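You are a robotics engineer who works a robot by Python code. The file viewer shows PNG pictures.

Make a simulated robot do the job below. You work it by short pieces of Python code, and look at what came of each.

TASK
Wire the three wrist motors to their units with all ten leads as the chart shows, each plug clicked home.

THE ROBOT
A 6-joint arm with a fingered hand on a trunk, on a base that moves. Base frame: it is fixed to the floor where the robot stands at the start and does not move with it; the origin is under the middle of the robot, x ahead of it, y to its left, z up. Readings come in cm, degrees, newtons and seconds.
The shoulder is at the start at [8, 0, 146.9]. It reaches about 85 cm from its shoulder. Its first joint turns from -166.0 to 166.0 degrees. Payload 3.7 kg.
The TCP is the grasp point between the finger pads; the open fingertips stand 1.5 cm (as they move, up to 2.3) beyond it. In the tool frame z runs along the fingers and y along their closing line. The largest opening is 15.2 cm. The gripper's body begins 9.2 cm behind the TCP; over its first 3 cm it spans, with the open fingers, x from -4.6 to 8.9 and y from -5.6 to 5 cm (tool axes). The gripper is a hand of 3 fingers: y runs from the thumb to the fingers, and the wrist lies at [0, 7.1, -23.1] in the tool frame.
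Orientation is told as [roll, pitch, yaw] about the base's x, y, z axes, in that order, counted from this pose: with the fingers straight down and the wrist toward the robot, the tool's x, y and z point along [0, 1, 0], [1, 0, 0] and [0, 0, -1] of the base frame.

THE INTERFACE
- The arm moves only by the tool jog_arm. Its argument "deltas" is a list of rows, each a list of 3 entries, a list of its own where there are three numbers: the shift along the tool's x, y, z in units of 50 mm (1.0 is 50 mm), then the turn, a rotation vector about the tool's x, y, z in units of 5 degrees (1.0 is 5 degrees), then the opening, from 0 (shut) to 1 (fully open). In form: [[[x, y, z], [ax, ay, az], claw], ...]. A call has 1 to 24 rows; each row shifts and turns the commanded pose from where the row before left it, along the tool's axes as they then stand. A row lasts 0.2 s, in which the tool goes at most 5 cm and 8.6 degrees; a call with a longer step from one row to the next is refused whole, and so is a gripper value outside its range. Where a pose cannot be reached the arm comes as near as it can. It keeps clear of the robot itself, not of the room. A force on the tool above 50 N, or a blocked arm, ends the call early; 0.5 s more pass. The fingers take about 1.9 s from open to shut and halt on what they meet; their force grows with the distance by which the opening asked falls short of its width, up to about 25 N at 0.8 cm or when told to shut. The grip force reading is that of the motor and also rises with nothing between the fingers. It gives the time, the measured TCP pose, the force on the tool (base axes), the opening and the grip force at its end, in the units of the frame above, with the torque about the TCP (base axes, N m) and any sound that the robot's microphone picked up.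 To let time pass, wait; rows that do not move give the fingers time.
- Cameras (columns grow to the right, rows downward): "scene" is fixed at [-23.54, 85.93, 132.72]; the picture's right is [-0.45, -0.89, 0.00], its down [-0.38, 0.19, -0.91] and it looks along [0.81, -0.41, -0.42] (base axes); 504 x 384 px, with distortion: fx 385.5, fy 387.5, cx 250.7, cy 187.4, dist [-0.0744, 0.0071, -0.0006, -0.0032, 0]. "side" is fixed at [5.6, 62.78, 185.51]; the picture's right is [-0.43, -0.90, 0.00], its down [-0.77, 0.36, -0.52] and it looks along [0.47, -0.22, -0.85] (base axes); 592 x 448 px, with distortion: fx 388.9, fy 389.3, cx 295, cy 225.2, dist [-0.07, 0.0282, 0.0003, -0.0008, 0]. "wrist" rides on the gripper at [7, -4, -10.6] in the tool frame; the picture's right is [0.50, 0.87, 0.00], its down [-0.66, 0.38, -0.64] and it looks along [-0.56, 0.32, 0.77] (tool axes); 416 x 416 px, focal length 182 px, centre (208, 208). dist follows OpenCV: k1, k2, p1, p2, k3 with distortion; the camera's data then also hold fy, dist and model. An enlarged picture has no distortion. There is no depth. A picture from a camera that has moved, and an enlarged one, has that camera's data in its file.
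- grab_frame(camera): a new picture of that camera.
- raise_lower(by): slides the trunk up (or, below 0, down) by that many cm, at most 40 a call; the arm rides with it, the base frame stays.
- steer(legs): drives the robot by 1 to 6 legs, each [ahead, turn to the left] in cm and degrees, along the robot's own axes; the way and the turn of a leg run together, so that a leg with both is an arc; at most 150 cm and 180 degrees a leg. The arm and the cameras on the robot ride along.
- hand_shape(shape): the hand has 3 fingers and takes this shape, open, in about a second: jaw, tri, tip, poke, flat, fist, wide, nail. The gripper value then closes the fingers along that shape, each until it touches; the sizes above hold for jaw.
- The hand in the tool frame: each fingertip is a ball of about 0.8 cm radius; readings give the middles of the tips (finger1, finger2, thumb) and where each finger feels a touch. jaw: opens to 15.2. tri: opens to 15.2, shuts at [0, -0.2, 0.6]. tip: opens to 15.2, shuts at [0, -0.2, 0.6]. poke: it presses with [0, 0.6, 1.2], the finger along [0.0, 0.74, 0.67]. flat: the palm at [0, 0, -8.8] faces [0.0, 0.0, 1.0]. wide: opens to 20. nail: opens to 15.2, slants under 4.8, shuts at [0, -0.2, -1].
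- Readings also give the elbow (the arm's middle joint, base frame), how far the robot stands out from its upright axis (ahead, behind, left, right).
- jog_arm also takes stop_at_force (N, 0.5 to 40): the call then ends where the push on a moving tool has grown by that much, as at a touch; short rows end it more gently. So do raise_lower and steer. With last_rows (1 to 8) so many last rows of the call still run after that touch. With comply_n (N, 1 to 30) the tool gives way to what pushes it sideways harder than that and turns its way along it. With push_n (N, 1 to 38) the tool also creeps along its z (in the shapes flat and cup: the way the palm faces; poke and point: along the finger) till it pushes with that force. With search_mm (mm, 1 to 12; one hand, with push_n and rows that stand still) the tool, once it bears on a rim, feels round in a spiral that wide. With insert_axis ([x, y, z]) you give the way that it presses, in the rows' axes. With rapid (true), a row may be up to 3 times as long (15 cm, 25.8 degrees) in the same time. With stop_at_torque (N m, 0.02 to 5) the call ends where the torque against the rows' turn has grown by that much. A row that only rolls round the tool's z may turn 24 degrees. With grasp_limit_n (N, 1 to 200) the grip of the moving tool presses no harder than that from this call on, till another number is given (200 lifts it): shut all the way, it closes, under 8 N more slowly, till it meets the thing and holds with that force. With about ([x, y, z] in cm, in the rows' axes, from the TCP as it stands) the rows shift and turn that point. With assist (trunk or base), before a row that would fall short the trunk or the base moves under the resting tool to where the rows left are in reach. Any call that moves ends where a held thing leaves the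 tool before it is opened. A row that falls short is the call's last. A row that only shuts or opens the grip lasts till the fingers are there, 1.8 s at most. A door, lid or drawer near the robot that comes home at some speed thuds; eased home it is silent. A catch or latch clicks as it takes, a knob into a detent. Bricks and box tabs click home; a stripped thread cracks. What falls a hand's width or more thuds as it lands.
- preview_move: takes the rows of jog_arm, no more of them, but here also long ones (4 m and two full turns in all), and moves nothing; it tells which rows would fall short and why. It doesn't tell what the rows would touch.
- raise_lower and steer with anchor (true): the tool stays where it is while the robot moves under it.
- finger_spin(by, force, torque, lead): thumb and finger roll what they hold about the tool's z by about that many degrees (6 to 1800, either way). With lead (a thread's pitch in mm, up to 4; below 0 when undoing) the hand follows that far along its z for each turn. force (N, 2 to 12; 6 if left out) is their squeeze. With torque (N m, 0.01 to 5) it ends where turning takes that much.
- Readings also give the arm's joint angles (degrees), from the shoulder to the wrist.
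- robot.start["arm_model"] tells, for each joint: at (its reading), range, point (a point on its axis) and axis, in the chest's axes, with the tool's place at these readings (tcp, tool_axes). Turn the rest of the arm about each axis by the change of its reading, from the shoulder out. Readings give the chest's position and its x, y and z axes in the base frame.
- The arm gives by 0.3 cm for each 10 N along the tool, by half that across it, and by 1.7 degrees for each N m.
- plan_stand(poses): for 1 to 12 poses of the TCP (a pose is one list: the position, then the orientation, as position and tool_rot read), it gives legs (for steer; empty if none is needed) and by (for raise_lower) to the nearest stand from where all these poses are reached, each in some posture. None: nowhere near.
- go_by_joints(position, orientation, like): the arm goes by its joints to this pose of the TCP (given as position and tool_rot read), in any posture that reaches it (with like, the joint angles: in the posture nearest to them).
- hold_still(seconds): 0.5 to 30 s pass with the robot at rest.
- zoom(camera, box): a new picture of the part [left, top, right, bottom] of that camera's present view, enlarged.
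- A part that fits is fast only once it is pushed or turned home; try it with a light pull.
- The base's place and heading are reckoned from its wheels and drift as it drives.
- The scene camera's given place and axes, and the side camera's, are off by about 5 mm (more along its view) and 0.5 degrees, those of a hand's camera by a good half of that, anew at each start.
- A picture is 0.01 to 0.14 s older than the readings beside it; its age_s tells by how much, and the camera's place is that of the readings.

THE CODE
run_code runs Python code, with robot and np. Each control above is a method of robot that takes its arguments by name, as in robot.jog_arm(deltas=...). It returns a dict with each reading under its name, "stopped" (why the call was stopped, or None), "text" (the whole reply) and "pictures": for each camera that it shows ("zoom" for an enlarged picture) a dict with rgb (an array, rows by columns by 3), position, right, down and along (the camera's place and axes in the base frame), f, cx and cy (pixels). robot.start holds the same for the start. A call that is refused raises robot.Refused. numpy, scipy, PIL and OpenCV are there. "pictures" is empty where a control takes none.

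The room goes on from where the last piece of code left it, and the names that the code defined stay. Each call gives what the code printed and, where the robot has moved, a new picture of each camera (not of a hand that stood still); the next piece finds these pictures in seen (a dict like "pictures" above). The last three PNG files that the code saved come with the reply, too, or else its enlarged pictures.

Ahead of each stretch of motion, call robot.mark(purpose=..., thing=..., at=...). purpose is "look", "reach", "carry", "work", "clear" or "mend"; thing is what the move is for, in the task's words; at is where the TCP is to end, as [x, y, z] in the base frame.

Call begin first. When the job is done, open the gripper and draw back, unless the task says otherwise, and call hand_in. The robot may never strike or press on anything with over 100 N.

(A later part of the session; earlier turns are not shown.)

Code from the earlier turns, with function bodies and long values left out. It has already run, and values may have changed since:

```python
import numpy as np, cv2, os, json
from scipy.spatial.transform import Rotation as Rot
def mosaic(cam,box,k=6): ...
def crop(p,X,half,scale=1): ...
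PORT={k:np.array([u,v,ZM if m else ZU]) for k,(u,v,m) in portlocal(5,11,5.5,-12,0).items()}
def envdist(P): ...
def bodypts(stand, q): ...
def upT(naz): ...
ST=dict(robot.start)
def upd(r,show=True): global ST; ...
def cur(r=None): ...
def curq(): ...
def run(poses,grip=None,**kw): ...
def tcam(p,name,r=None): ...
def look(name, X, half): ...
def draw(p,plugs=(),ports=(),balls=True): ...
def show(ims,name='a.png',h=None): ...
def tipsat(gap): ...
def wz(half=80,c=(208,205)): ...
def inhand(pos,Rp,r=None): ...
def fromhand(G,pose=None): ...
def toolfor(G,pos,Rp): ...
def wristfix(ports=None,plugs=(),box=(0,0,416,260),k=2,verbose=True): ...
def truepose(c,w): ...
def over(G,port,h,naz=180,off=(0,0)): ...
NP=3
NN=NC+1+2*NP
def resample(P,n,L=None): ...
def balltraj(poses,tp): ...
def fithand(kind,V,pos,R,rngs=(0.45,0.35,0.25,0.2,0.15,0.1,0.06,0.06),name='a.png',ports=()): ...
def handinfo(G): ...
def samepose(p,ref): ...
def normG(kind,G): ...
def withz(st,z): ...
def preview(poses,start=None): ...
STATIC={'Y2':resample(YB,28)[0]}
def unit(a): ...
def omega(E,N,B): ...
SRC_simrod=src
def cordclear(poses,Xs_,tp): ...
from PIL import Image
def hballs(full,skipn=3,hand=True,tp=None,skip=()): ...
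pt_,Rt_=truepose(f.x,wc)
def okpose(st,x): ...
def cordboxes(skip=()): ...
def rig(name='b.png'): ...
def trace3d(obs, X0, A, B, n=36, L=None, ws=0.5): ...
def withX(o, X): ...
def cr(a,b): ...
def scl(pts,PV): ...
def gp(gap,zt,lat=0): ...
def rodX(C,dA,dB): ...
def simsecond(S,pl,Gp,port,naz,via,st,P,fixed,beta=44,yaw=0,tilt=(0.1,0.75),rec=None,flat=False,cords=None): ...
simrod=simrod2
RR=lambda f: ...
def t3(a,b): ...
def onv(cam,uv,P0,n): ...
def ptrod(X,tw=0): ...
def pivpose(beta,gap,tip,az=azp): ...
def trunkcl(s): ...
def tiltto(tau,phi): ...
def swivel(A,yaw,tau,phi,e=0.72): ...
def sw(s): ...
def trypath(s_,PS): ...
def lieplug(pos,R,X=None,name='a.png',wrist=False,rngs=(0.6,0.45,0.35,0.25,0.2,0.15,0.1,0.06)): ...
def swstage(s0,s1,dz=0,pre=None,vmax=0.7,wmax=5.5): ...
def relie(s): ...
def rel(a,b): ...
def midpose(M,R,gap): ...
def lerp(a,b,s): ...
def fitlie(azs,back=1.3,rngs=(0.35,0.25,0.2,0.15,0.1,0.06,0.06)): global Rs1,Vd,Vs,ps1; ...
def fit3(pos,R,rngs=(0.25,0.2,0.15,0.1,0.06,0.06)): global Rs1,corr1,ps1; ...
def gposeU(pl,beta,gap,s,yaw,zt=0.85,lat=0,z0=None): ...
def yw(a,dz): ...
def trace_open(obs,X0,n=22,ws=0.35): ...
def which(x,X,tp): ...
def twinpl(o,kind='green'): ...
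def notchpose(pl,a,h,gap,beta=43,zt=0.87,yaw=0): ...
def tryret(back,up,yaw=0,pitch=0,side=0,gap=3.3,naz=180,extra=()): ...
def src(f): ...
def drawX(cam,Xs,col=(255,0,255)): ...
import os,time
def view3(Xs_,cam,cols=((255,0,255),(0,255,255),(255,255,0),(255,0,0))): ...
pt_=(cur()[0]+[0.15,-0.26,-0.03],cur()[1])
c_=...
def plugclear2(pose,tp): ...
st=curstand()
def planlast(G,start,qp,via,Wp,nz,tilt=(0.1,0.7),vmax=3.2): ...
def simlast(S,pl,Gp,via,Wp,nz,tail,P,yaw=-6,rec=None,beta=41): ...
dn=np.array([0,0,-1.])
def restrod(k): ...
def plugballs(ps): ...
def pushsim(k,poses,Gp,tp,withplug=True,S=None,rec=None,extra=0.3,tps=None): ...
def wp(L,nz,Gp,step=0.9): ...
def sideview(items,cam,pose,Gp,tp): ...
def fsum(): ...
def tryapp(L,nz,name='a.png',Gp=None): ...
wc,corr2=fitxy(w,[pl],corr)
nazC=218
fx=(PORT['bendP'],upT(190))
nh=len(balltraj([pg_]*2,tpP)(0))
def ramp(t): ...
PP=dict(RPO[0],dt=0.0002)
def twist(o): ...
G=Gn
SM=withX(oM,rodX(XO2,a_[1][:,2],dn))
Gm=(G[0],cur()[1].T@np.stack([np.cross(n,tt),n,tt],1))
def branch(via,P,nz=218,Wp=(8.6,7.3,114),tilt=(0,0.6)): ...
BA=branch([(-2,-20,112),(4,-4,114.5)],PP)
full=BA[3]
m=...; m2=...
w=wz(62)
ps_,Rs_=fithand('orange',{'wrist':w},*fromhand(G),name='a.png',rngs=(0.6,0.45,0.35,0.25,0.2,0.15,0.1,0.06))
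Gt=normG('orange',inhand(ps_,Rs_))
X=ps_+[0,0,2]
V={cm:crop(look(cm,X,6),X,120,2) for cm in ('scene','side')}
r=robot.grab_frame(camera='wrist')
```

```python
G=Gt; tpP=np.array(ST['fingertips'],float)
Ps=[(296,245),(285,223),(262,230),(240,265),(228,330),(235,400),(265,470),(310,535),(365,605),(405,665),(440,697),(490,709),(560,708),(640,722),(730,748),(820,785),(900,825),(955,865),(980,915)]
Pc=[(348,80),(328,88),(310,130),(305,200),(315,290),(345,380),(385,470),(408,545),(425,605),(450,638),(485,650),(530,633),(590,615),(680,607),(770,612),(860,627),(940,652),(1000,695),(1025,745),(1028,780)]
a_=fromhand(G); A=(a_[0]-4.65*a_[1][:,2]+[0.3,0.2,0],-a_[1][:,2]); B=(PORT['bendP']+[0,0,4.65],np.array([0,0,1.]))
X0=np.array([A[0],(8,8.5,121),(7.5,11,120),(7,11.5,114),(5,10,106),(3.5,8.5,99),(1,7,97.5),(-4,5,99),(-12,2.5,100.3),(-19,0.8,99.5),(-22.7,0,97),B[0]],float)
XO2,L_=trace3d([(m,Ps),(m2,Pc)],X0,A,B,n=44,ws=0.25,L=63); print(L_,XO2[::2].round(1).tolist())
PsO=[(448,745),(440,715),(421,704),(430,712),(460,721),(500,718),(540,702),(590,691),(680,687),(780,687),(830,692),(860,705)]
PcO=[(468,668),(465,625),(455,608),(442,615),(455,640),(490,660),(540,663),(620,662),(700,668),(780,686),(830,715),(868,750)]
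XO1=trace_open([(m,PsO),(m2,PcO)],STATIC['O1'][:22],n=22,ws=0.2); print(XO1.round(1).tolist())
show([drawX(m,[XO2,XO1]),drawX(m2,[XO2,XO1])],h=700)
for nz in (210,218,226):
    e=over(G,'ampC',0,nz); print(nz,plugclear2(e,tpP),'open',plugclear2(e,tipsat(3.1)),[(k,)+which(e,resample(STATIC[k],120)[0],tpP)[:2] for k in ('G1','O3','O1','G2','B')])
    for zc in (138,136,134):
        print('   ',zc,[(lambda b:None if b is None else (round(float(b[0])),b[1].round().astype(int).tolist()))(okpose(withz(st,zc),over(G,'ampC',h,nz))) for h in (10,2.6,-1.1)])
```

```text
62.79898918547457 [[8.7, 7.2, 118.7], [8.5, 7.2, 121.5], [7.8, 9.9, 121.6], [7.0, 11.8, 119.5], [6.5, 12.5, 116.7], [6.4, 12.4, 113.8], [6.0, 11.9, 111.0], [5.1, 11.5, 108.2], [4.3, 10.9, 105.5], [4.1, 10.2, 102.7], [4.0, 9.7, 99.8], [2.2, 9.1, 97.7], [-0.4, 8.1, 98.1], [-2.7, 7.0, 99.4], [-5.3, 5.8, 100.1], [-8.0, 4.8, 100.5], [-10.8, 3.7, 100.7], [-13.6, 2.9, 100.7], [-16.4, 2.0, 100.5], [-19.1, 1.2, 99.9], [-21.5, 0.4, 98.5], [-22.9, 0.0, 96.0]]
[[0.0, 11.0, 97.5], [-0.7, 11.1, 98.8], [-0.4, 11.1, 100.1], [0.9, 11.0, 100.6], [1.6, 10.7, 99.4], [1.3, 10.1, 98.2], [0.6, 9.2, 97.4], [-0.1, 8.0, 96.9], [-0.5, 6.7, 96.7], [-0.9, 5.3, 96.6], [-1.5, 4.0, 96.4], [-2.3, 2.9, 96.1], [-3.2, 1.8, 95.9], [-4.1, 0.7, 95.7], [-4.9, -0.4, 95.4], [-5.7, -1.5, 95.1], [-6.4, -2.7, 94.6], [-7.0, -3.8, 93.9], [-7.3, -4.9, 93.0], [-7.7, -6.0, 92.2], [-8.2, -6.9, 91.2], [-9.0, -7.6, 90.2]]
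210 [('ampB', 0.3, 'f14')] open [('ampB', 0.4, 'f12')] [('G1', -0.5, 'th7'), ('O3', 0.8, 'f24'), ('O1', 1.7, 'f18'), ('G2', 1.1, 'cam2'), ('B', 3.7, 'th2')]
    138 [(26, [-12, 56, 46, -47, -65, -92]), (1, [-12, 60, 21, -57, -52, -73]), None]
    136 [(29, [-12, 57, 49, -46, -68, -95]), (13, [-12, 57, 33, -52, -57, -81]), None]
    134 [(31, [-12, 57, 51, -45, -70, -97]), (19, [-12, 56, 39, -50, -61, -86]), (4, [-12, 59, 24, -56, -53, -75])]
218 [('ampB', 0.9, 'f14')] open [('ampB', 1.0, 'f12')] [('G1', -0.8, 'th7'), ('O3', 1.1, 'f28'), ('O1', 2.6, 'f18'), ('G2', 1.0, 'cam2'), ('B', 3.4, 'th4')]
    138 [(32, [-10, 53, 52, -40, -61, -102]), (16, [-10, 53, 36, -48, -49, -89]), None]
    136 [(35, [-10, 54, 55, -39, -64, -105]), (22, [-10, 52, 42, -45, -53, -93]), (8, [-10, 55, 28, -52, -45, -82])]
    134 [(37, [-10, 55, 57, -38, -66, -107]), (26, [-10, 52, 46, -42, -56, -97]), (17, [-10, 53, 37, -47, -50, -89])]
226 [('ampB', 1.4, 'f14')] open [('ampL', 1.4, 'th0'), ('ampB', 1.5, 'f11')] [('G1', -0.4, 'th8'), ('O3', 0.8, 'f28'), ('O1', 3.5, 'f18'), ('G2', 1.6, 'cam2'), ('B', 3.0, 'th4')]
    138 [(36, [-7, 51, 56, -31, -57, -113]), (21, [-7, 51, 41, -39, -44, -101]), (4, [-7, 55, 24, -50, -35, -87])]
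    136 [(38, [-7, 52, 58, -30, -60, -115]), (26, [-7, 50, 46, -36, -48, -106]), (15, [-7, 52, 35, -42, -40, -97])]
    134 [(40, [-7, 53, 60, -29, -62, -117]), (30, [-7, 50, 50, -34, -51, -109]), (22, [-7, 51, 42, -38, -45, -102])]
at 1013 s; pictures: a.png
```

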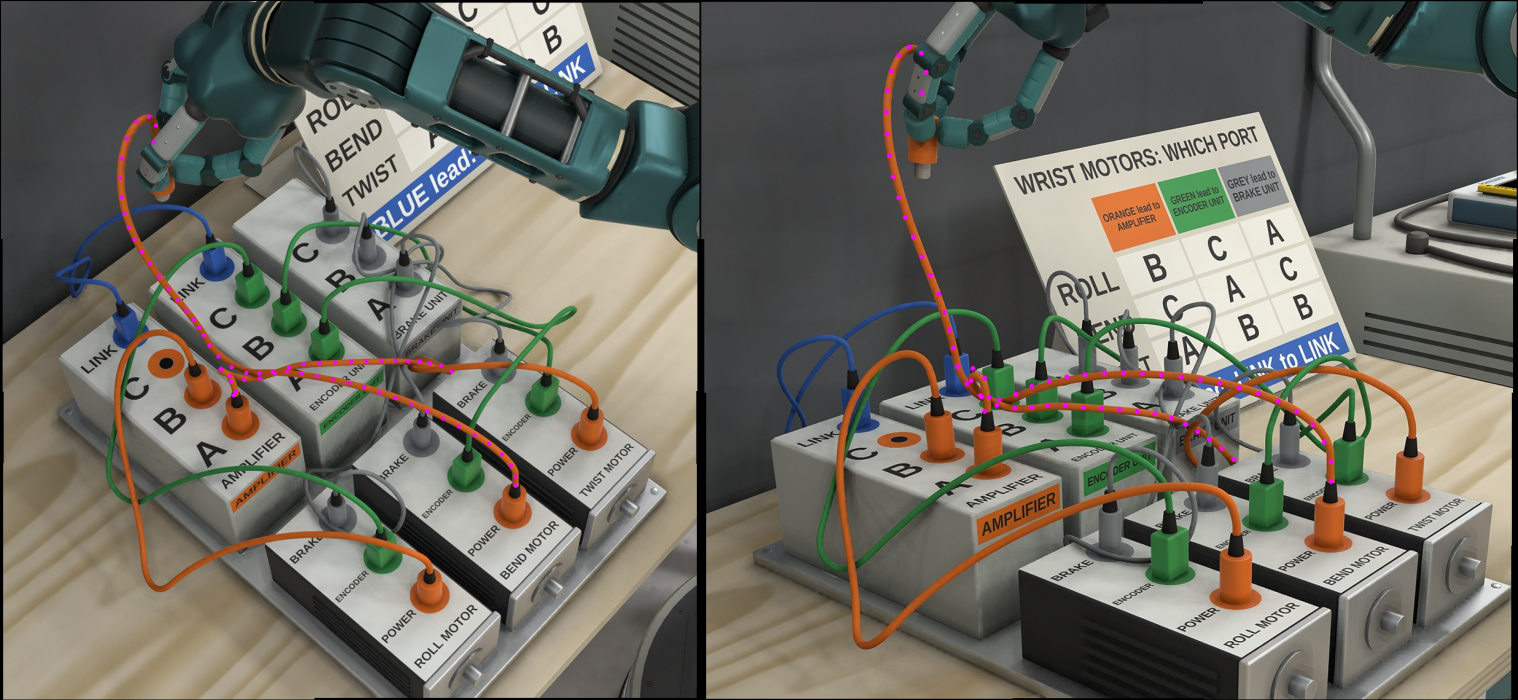

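```python
STATIC['O1']=np.vstack([XO1[:19],STATIC['O1'][19:]])
# sim state at the end of the carry, then the traced shape on it
fl=[cur()]; flA=BA[2][:2+len(BA[3])]; hb=hballs(flA,tp=tpP,skipn=0)
def ramp(t):
    b=hb(t).copy(); b[nh:,3]=0.45+0.3*min(1,t); return b
oH=simrod(SM,[fromhand(Gm,x) for x in flA],fx,cordboxes(['bendP','ampC']),balls=ramp,flat=False,**PP); print(twist(oH),oH['X'][::3].round().astype(int).tolist())
SH=withX(oH,rodX(XO2-np.outer(np.linspace(1,0,len(XO2))**8,[0.3,0.2,0]),a_[1][:,2],dn)); print(twist(SH))
tt=a_[1][:,2]; n=SH['N'][0]-tt*(SH['N'][0]@tt); n/=np.linalg.norm(n); GmH=(G[0],cur()[1].T@np.stack([np.cross(n,tt),n,tt],1))
def descsim(L,nz,P,name='a.png'):
    fl=[cur()]*2+wp([fromhand(G)[0]]+L,nz,G,step=1.6)[1:]; hb=hballs(fl,tp=tpP,skipn=0,skip=('O3',)); 
    def ramp(t):
        b=hb(t).copy(); b[nh:,3]=0.4+0.3*min(1,t); return b
    rec=[]; o=simrod(SH,[fromhand(GmH,x) for x in fl],fx,cordboxes(['bendP','ampC']),balls=ramp,flat=False,rec=rec,**P)
    print('  ',twist(o),o['X'][::2].round().astype(int).tolist())
    idx=np.linspace(len(fl)*0.25,len(fl),4).astype(int)
    Image.fromarray(np.vstack([np.hstack([cv2.resize(sideview([(rec[i],(255,0,255))],cam,fl[min(i,len(fl)-1)],G,tpP)[y0:y1,x0:x1],(440,440)) for i in idx]) for cam,(x0,x1,y0,y1) in ((m2,(50,950,100,1000)),(m,(50,950,250,1150)))])).save(name); return o,rec,fl
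D1=descsim([(8.6,7.3,108),(8.6,7.3,102),(8.6,7.3,99),(9.1,8.5,97.3),(9.8,10.2,96.2),(10,11,95.2),(10,11,92.9)],220,PP)
```

```text
(np.float64(-69.0), 2.06) [[9, 7, 114], [9, 7, 119], [7, 10, 121], [4, 12, 118], [2, 10, 114], [2, 8, 110], [2, 6, 107], [3, 3, 103], [4, 0, 100], [1, -1, 100], [-4, -1, 100], [-8, -1, 100], [-13, -1, 101], [-17, 0, 101], [-21, 0, 98], [-23, 0, 94], [-23, 0, 90]]
(np.float64(-81.0), 3.52)
   (np.float64(55.0), 1.06) [[10, 11, 93], [10, 11, 96], [10, 11, 99], [9, 12, 101], [6, 14, 103], [4, 15, 103], [1, 16, 102], [-1, 17, 100], [-3, 18, 99], [-5, 20, 97], [-7, 21, 95], [-8, 23, 92], [-10, 23, 90], [-12, 20, 91], [-13, 18, 93], [-14, 16, 95], [-15, 14, 96], [-17, 12, 98], [-18, 9, 99], [-19, 7, 100], [-21, 4, 100], [-22, 2, 98], [-23, 0, 96], [-23, 0, 93], [-23, 0, 90]]
at 1013 s; pictures: a.png
```

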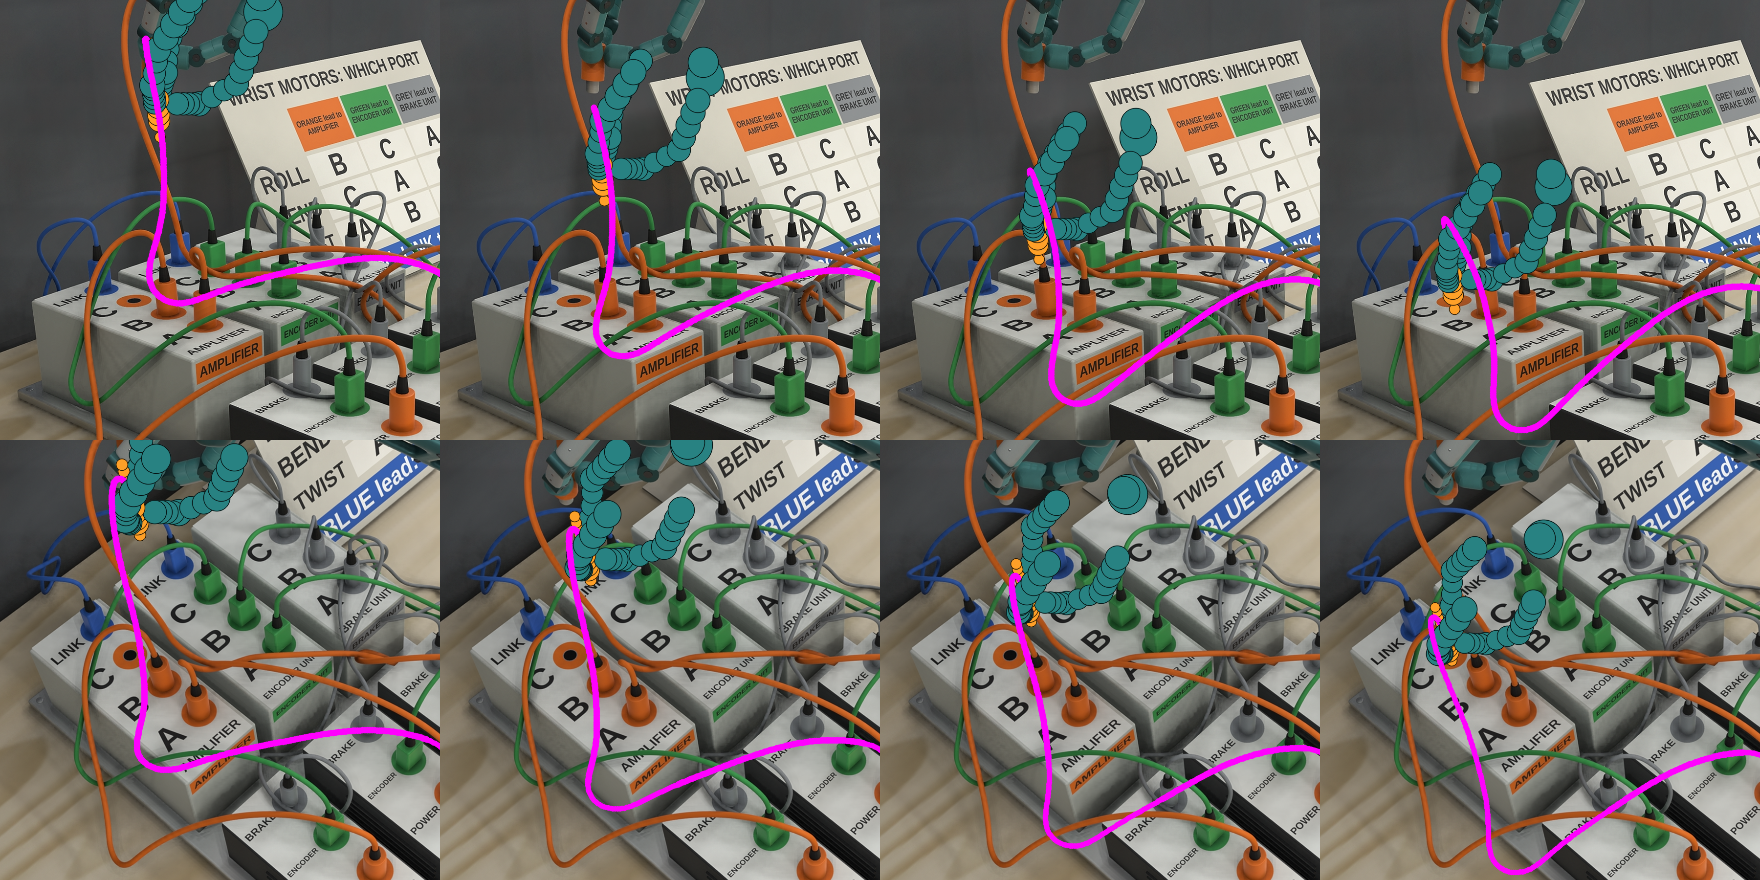

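```python
WI=np.zeros(((NN-1)*3+1,NN))
for i in range(NN-1):
    for j in range(3): WI[3*i+j,i]=1-j/3; WI[3*i+j,i+1]=j/3
WI[-1,-1]=1; WI=WI[3*NP+2:-3*NP-2]
s1=SRC_simrod.replace('def simrod(','def simrod1(').replace('np.array([0,0,-981.])','np.array([0,0,-GRAV])')
s1=s1.replace("if balls is not None: Bc=balls(t); d=Y[:,None]-Bc[None,:,:3]; kb_,jb=np.nonzero(((d*d).sum(2)<(Bc[None,:,3]+1.3)**2)&fr); Bs=Bc[jb]",
 "if balls is not None and it%20==0:\n                Bc=balls(t); Zp=WI@Y; pr=cKDTree(Bc[:,:3]); d=np.linalg.norm(Zp[:,None]-Bc[None,:,:3],axis=2)-Bc[None,:,3]; kb_,jb=np.nonzero(d<0.75); Wk=WI[kb_]\n            if balls is not None: Bs=balls(t)[jb]")
s1=s1.replace("d=Y[kb_]-Bs[:,:3]; L=np.sqrt(dt_(d,d)); pen=np.clip(Bs[:,3]+0.3-L,0,0.02); np.add.at(Y,kb_,d*(0.4*pen/L)[:,None])",
 "d=Wk@Y-Bs[:,:3]; L=np.sqrt(dt_(d,d)); pen=np.clip(Bs[:,3]+0.26-L,0,0.2)*0.04*min(1,t*3); nn_=d/L[:,None]; sl=Wk@(Y-X); sl-=nn_*dt_(sl,nn_)[:,None]; Ls=np.sqrt(dt_(sl,sl))+1e-12; Y+=(Wk.T@(nn_*pen[:,None]-sl*(np.minimum(MUB*pen/Ls,0.2))[:,None]))*fr")
s1=s1.replace("pr=cKDTree(Bc[:,:3]); ","")
exec(s1); GRAV=0.; MUB=0.4
def evenX(X):
    X=X.copy()
    for _ in range(300):
        e=X[1:]-X[:-1]; l=np.linalg.norm(e,axis=1); d=e/l[:,None]*((l-1.5)*0.4)[:,None]; D=np.zeros_like(X); D[:-1]+=d; D[1:]-=d; D[:NP+1]=0; D[-NP-1:]=0; X+=D
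    return X
Xh=evenX(SH['X']); SR=ptrod(Xh); E=unit(Xh[1:]-Xh[:-1]); tt=-E[0]; N=[]; n=np.array([1.,0,0]); n-=E[0]*(n@E[0]); n/=np.linalg.norm(n); N=[n]
for e0,e1 in zip(E[:-1],E[1:]):
    ax=np.cross(e0,e1); s_=np.linalg.norm(ax); n=Rot.from_rotvec(ax/max(s_,1e-9)*np.arctan2(s_,e0@e1)).as_matrix()@n; N.append(n)
N=np.array(N); SR=dict(X=Xh,N=N,O=omega(E,N,cr(N,E)))
tt=a_[1][:,2]; n=N[0]-tt*(N[0]@tt); n/=np.linalg.norm(n); GmR=(G[0],cur()[1].T@np.stack([np.cross(n,tt),n,tt],1))
nB=N[-1]-dn*(N[-1]@dn); nB/=np.linalg.norm(nB); fxR=(PORT['bendP'],np.stack([np.cross(nB,dn),nB,dn],1))
def statballs(skip=()):
    L=[]
    for k_,x in STATIC.items():
        if k_ in skip: continue
        y=resample(x,140)[0]; y=y[(y[:,1]>-6)&(y[:,0]<14)]; L.append(np.c_[y,np.full(len(y),0.3)])
    return np.vstack(L)
def descsim(L,nz,name='a.png',skip=(),S=None,k=1600):
    fl=[cur()]+wp([fromhand(G)[0]]+L,nz,G,step=2.0)[1:]; bt=balltraj(fl,tpP); SB=statballs(skip)
    rec=[]; o=simrod1(S or SR,[fromhand(GmR,x) for x in fl],fxR,cordboxes(['bendP','ampC']),balls=lambda t:np.vstack([bt(t),SB]),flat=False,rec=rec,k=k,kt=0.4,mplug=4.,dt=0.00025,damp=10,extra=0.3)
    print('  ',twist(o),o['X'][::2].round().astype(int).tolist())
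    idx=np.linspace(len(fl)*0.25,len(fl),4).astype(int)
    Image.fromarray(np.vstack([np.hstack([cv2.resize(sideview([(rec[i],(255,0,255))],cam,fl[min(i,len(fl)-1)],G,tpP)[y0:y1,x0:x1],(440,440)) for i in idx]) for cam,(x0,x1,y0,y1) in ((m2,(50,950,100,1000)),(m,(50,950,250,1150)))])).save(name); return o,rec,fl
t0=time.time()
D1=descsim([(8.6,7.3,108),(8.6,7.3,102),(8.6,7.3,99),(9.1,8.5,97.3),(9.8,10.2,96.2),(10,11,95.2),(10,11,92.9)],220); print(time.time()-t0)
```

```text
(np.float64(-64.0), 0.39) [[10, 11, 93], [10, 11, 96], [10, 11, 99], [11, 12, 101], [10, 15, 100], [9, 17, 98], [8, 17, 96], [6, 16, 94], [5, 13, 93], [3, 10, 93], [3, 7, 93], [4, 4, 93], [3, 2, 93], [0, 1, 95], [-2, 2, 96], [-5, 2, 98], [-7, 2, 99], [-10, 2, 100], [-13, 2, 100], [-16, 2, 100], [-19, 1, 100], [-22, 1, 99], [-23, 0, 96], [-23, 0, 93], [-23, 0, 90]]
14.715865850448608
at 1013 s; pictures: a.png
```

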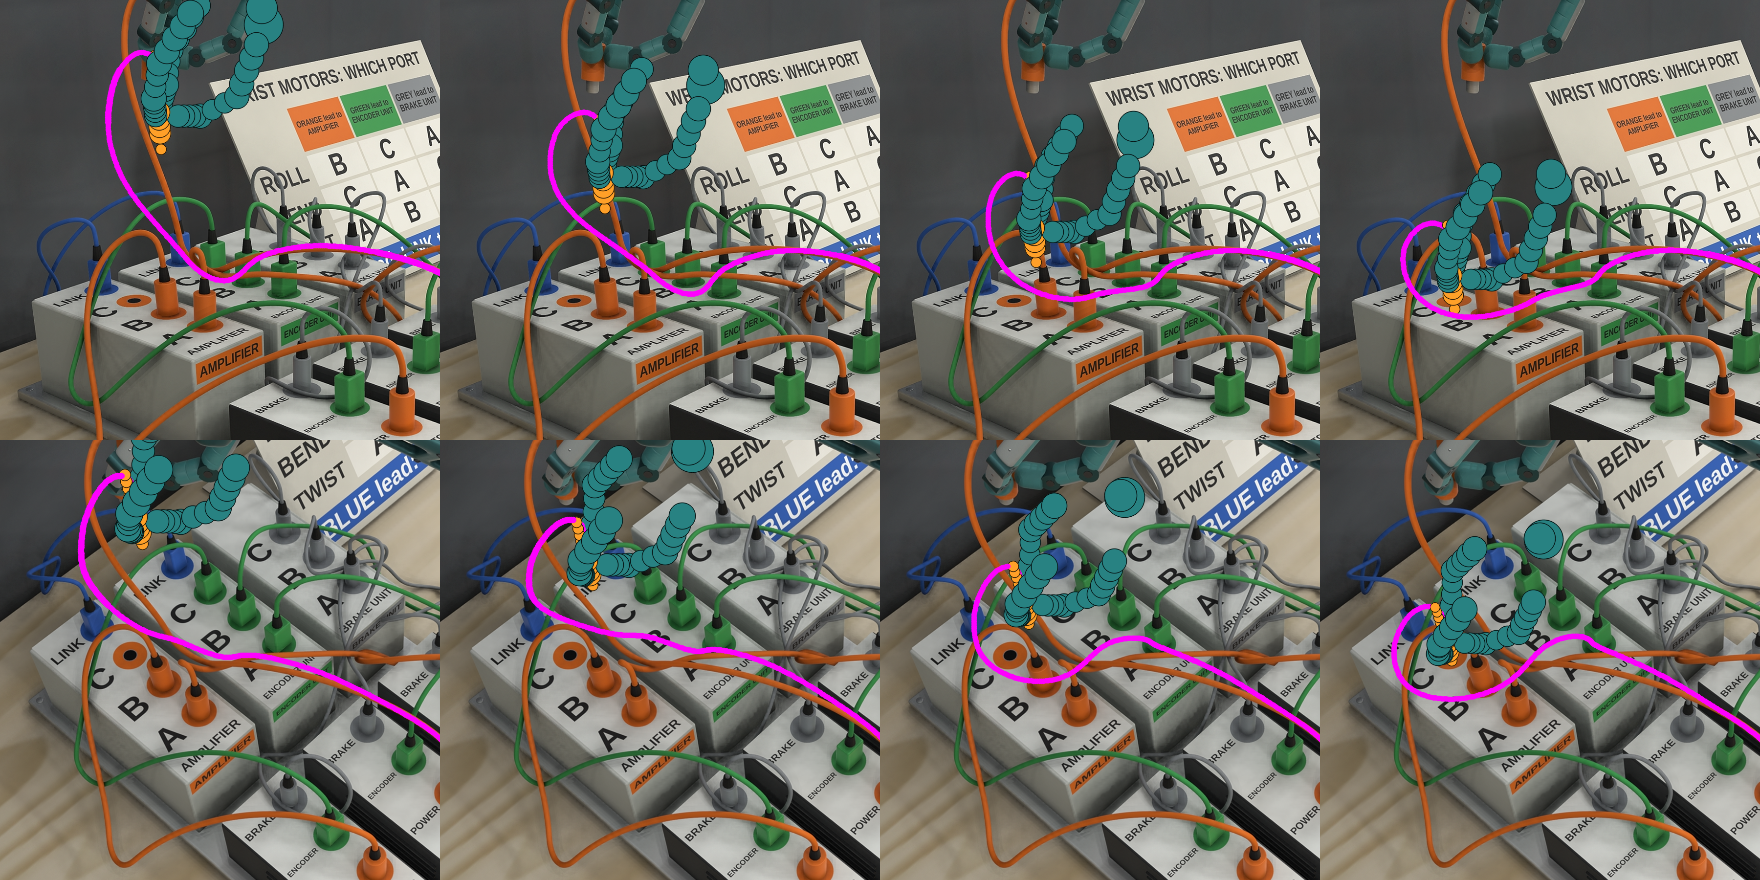

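```python
tl=[(8.6,7.3,99),(9.1,8.5,97.3),(9.8,10.2,96.2),(10,11,95.2),(10,11,92.9)]
D2=descsim([(6,11,118.5),(3,14,118),(3,14,112),(6,10.5,106),(8.6,7.3,102)]+tl,220,name='a.png')
D3=descsim([(8.7,10,119),(8.7,14,118),(8.7,14,111),(8.6,10,105.5),(8.6,7.3,102)]+tl,220,name='b.png')
for x in [(6,11,118.5),(3,14,118),(3,14,112),(8.7,14,118),(8.7,14,111)]:
    print(x,[(lambda b:None if b is None else (round(float(b[0])),b[1].round().astype(int).tolist()))(okpose(withz(st,zc),toolfor(G,np.array(x,float),upT(220)))) for zc in (146.6,140,134)])
```

```text
(np.float64(-66.0), 0.37) [[10, 11, 93], [10, 11, 96], [10, 11, 99], [11, 12, 101], [10, 15, 100], [9, 17, 98], [7, 17, 96], [6, 15, 94], [4, 13, 93], [2, 10, 93], [2, 7, 93], [2, 4, 93], [1, 2, 93], [-1, 1, 95], [-3, 2, 97], [-5, 3, 99], [-8, 3, 101], [-11, 2, 102], [-14, 2, 102], [-17, 2, 101], [-20, 1, 100], [-22, 0, 99], [-23, 0, 96], [-23, 0, 93], [-23, 0, 90]]
   (np.float64(-74.0), 0.39) [[10, 11, 93], [10, 11, 96], [10, 11, 99], [11, 12, 101], [10, 15, 100], [9, 17, 98], [7, 17, 96], [6, 15, 94], [4, 13, 93], [3, 10, 93], [3, 7, 93], [3, 4, 94], [2, 1, 94], [0, 1, 96], [-2, 2, 98], [-5, 3, 99], [-7, 3, 100], [-10, 3, 101], [-13, 2, 101], [-16, 2, 101], [-19, 1, 100], [-22, 1, 99], [-23, 0, 96], [-23, 0, 93], [-23, 0, 90]]
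(6, 11, 118.5) [(39, [-12, 51, 73, -35, -76, -114]), (32, [-12, 57, 75, -35, -83, -119]), (27, [-12, 64, 74, -34, -88, -123])]
(3, 14, 118) [(37, [-17, 50, 73, -39, -78, -111]), (31, [-17, 57, 75, -38, -84, -116]), (26, [-17, 63, 74, -38, -89, -120])]
(3, 14, 112) [(44, [-17, 46, 68, -40, -71, -105]), (37, [-17, 51, 73, -39, -78, -111]), (31, [-17, 57, 75, -38, -84, -116])]
(8.7, 14, 118) [(35, [-12, 58, 55, -38, -68, -107]), (38, [-12, 64, 58, -36, -74, -113]), (36, [-12, 70, 57, -35, -79, -116])]
(8.7, 14, 111) [(27, [-12, 55, 47, -42, -59, -99]), (34, [-12, 58, 54, -38, -67, -107]), (37, [-12, 63, 57, -36, -73, -112])]
at 1013 s; pictures: a.png, b.png
```

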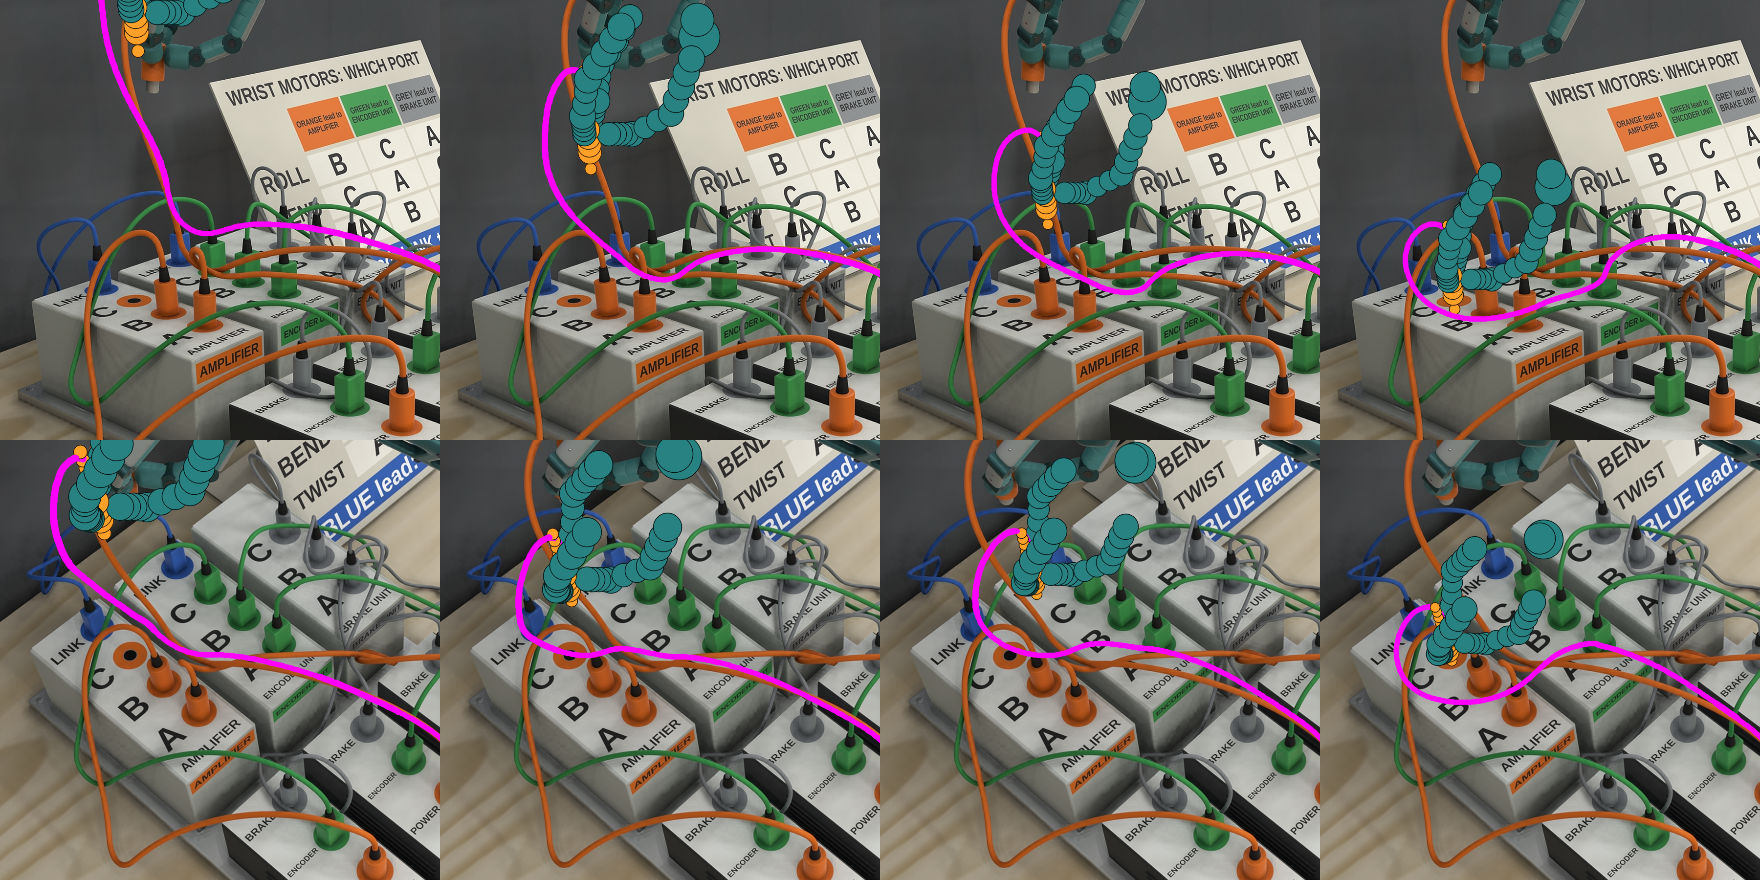

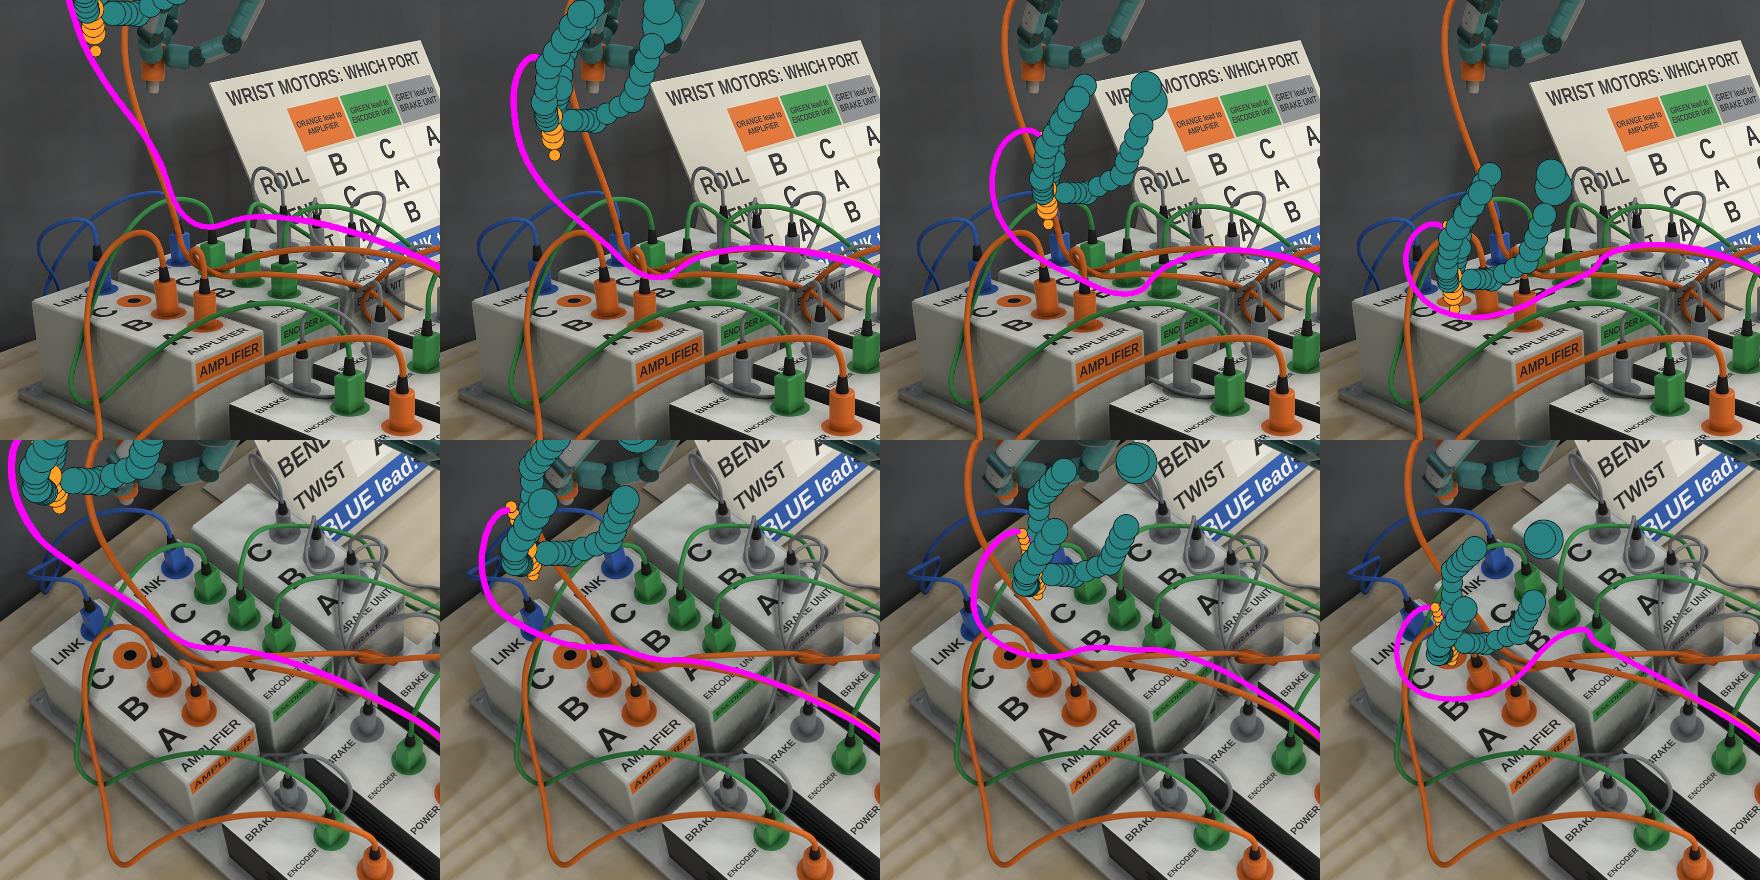

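```python
q=curq(); s_=withz(st,146.6-13); P_,r_=bodypts(s_,q); print('arm clearance',(envdist(P_)-r_).min().round(1)); e=(cur()[0]-[0,0,13],cur()[1]); print(cordclear([e],list(STATIC.values()),tpP))
r=upd(robot.raise_lower(by=-13)); print(r['fingertips'],r.get('touch'))
m,m2=rig()
w=wz(62); ps_,Rs_=fithand('orange',{'wrist':w},*fromhand(G),name='a.png',rngs=(0.6,0.45,0.35,0.25,0.2,0.15,0.1,0.06))
Gt=normG('orange',inhand(ps_,Rs_)); handinfo(Gt); print(Gt[0].round(2),np.degrees(Rot.from_matrix(Rs_@upT(nazC).T).as_rotvec()).round(1))
```

```text
arm clearance 7.6
[2.5]
t=1015.4 tcp [  7.97   6.62 103.74] F [-0.5 -0.   0.5] gap 2.15 ff 10.5 q [  -7   43   76  -35  -66 -110] zc 133.6 | touch: [[0.02, 0.18, 0.75], [-1.2, 0.45, 0.51], [-0.25, -1.34, 0.53]]
[[0.54, 0.26, -0.01], [-1.51, 0.88, 0.54], [-0.04, -1.79, 0.66]] [[0.02, 0.18, 0.75], [-1.2, 0.45, 0.51], [-0.25, -1.34, 0.53]]
  fit moved [-0.16 -0.08  0.29] [-0.7  0.3 28.8] res 0.006
  tips in plug frame [[0.21, 1.63, -2.38], [-1.37, 0.11, -2.7], [1.67, -0.05, -2.53]] beta 30
[0.31 0.26 2.87] [  4.2  -3.1 -28.4]
at 1015 s; pictures: scene, wrist, side, b.png, c.png, a.png
```

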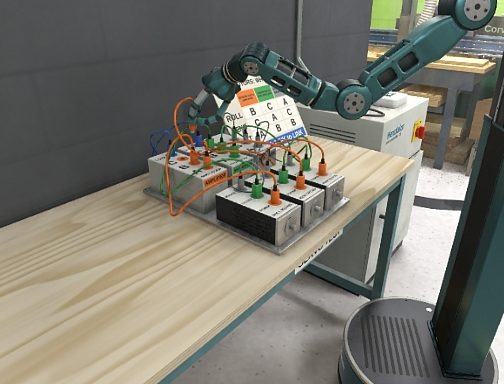

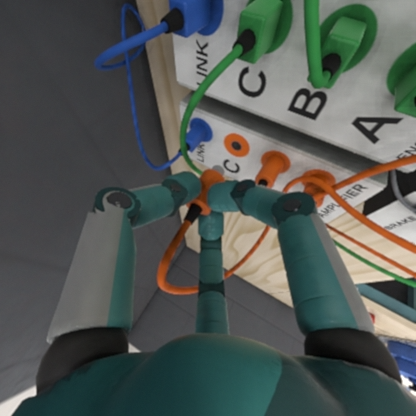

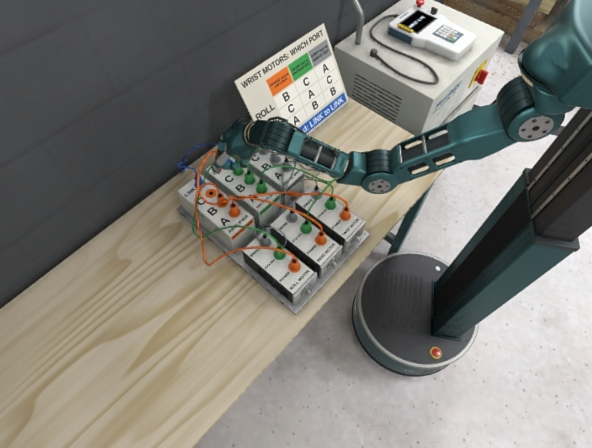

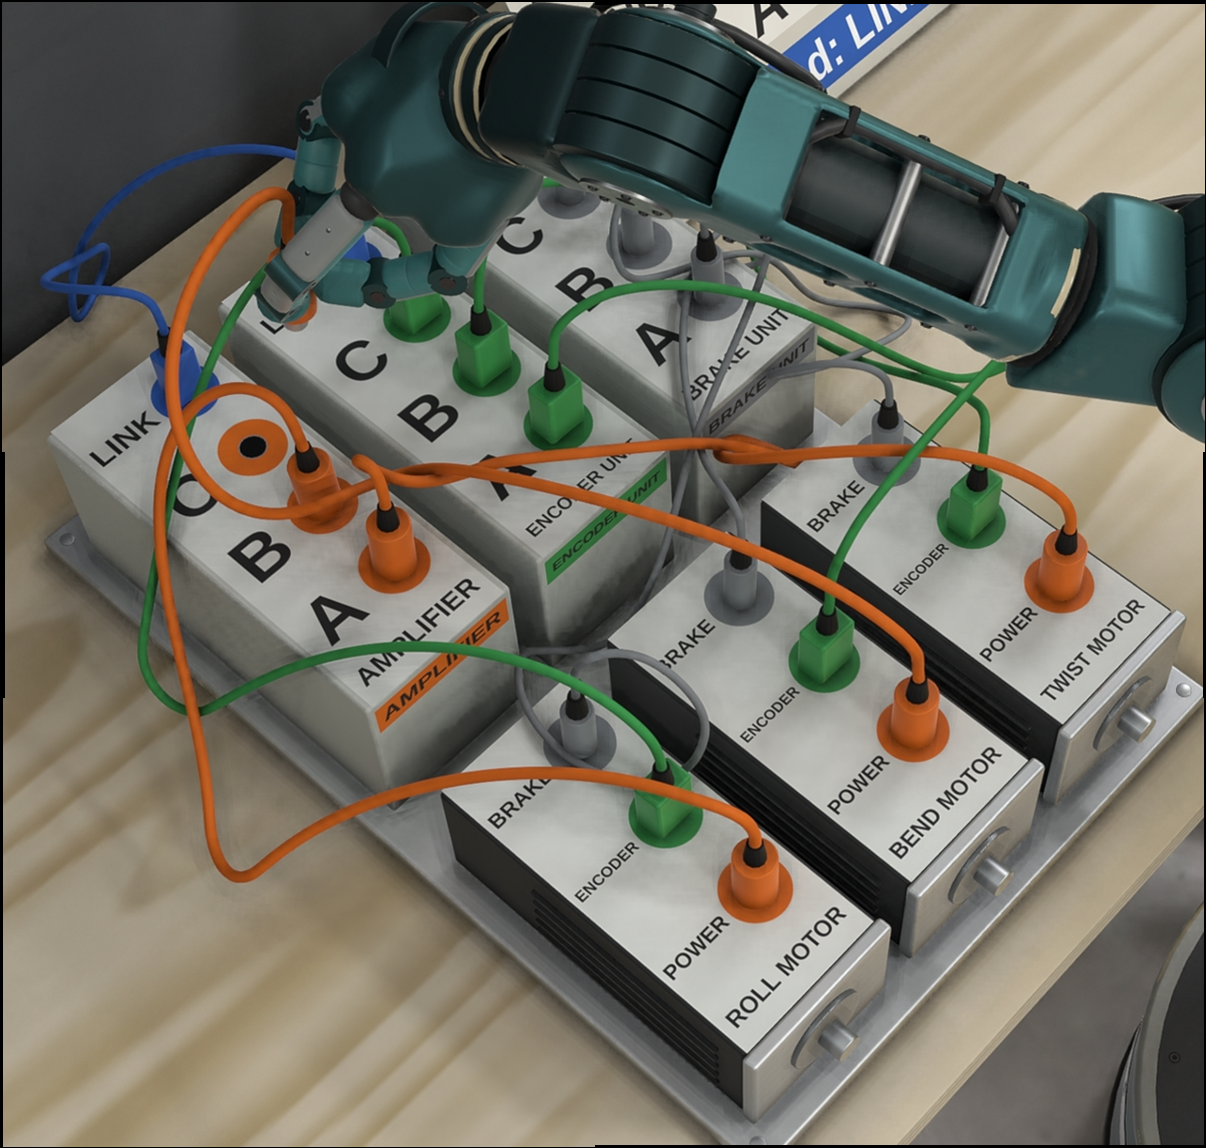

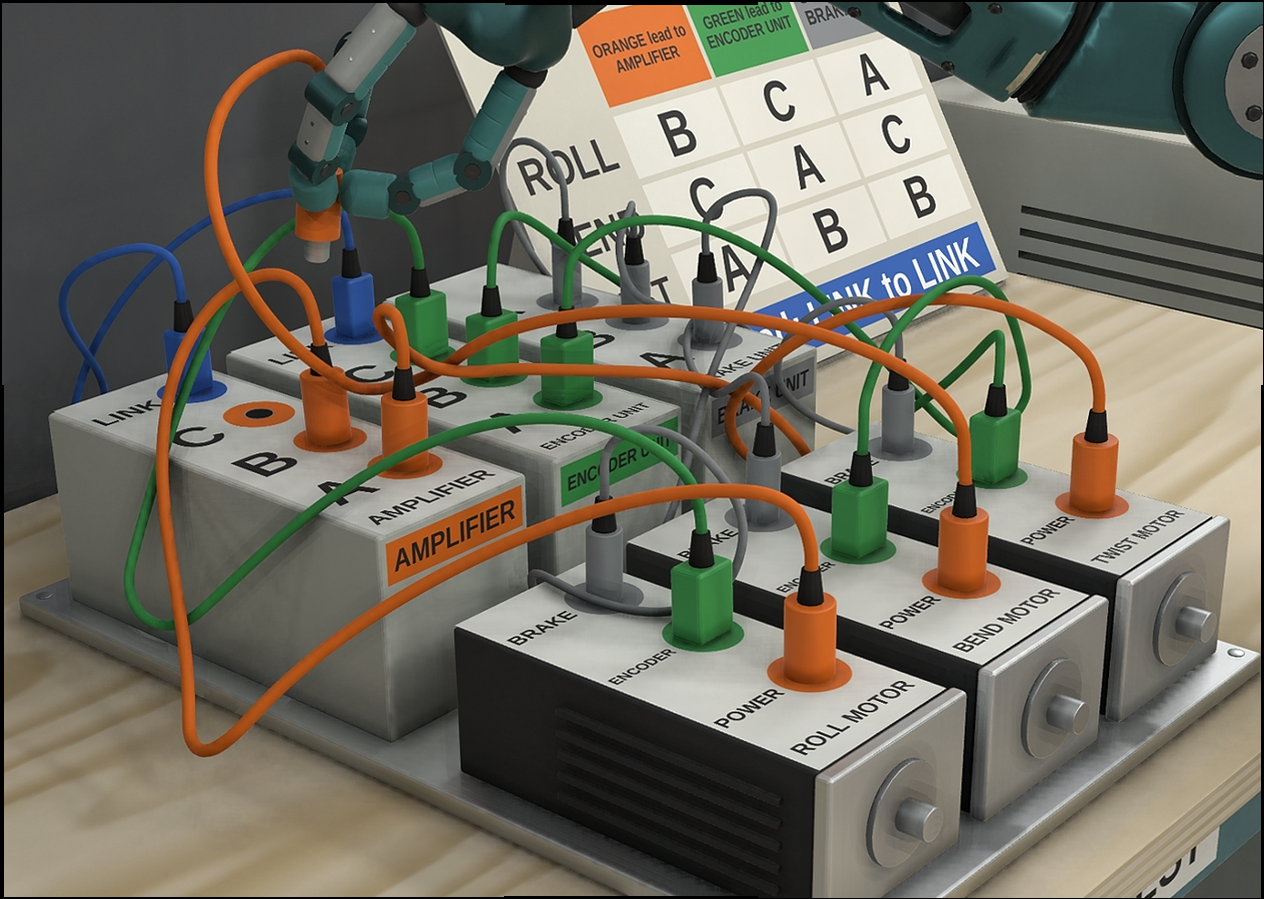

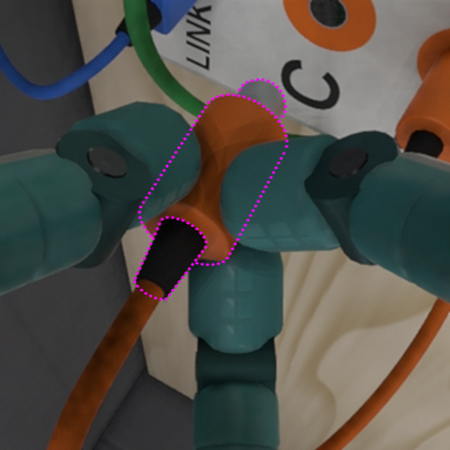

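```python
X=fromhand(G)[0]+[0,0,2]; V={cm:crop(look(cm,X,6),X,120,2) for cm in ('scene','side')}
c_,wc=wristfix(); pt_,Rt_=truepose(c_,wc); w=wz(62); V['wrist']=samepose(w,wc); corr=pt_-cur()[0]; print(corr.round(2))
ps_,Rs_=fithand('orange',V,*fromhand(G,(pt_,Rt_)),name='c.png',rngs=(0.45,0.35,0.25,0.2,0.15,0.1,0.06))
Gtrue=normG('orange',(Rt_.T@(ps_-pt_),Rt_.T@Rs_)); handinfo(Gtrue); G=normG('orange',inhand(ps_,Rs_)); print(ps_.round(2),np.degrees(Rot.from_matrix(fromhand(G)[1]@upT(nazC).T).as_rotvec()).round(1))
tpP=np.array(ST['fingertips'],float); GP=Gtrue
A1=tryapp([ps_,(8.4,7.4,98.8),(8.9,8.6,97.2),(9.7,10.2,96.1),(10,11,95.2),(10,11,94),(10,11,92.9)],218,name='a.png')
```

```text
cam fix [ 0.04 -0.26 -0.23  0.47 -0.15 -0.03] res 0.008 n 319
[ 0.06 -0.21 -0.12]
  fit moved [-0.14 -0.08  0.26] [-0.2 -0.2 43.2] res 0.009
  tips in plug frame [[0.17, 1.6, -2.37], [-1.4, 0.08, -2.66], [1.64, -0.08, -2.51]] beta 30
[  9.     7.38 101.09] [ 4.4 -4.6  0.7]
F G1 [0, [0.0, 0.0, 0.0], [0.0, 0.0, 0.0], [0.0, 0.0, 0.0], [0.0, 0.0, 0.0], [0.0, -0.0, -0.0], [0.0, -0.0, -0.0], [0.0, -0.0, -0.0]]
F O3 [0, 0, [0.0, 0.0, -0.0], [-0.0, 0.1, -0.1], [-0.2, 0.0, -0.1], [-0.3, -0.1, -0.2], [-0.3, 0.0, -0.2], [-0.3, 0.0, -0.2]]
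G1 [[12.5, 3.1, 100.9], [13.0, 4.5, 100.7], [13.3, 5.9, 100.3], [13.4, 7.3, 99.8], [13.2, 8.7, 99.3], [12.9, 10.0, 98.7], [12.6, 11.3, 98.0], [12.2, 12.6, 97.3], [11.7, 13.7, 96.4], [11.3, 14.8, 95.5]]
O3 [[5.0, 11.0, 97.5], [4.8, 11.1, 99.0], [4.9, 11.8, 100.3], [5.1, 13.2, 100.9], [5.5, 14.7, 100.7], [5.8, 15.9, 99.9], [6.0, 17.0, 98.9], [6.1, 17.8, 97.7], [5.9, 18.5, 96.3], [5.6, 19.1, 95.0], [5.1, 19.5, 93.6], [4.6, 19.9, 92.3]]
plugs [9, 9, 9, 9, 9, 9, 9, 9, 9, 9, 1.2, 1.1, 1.1]
at 1015 s; pictures: c.png, a.png
```

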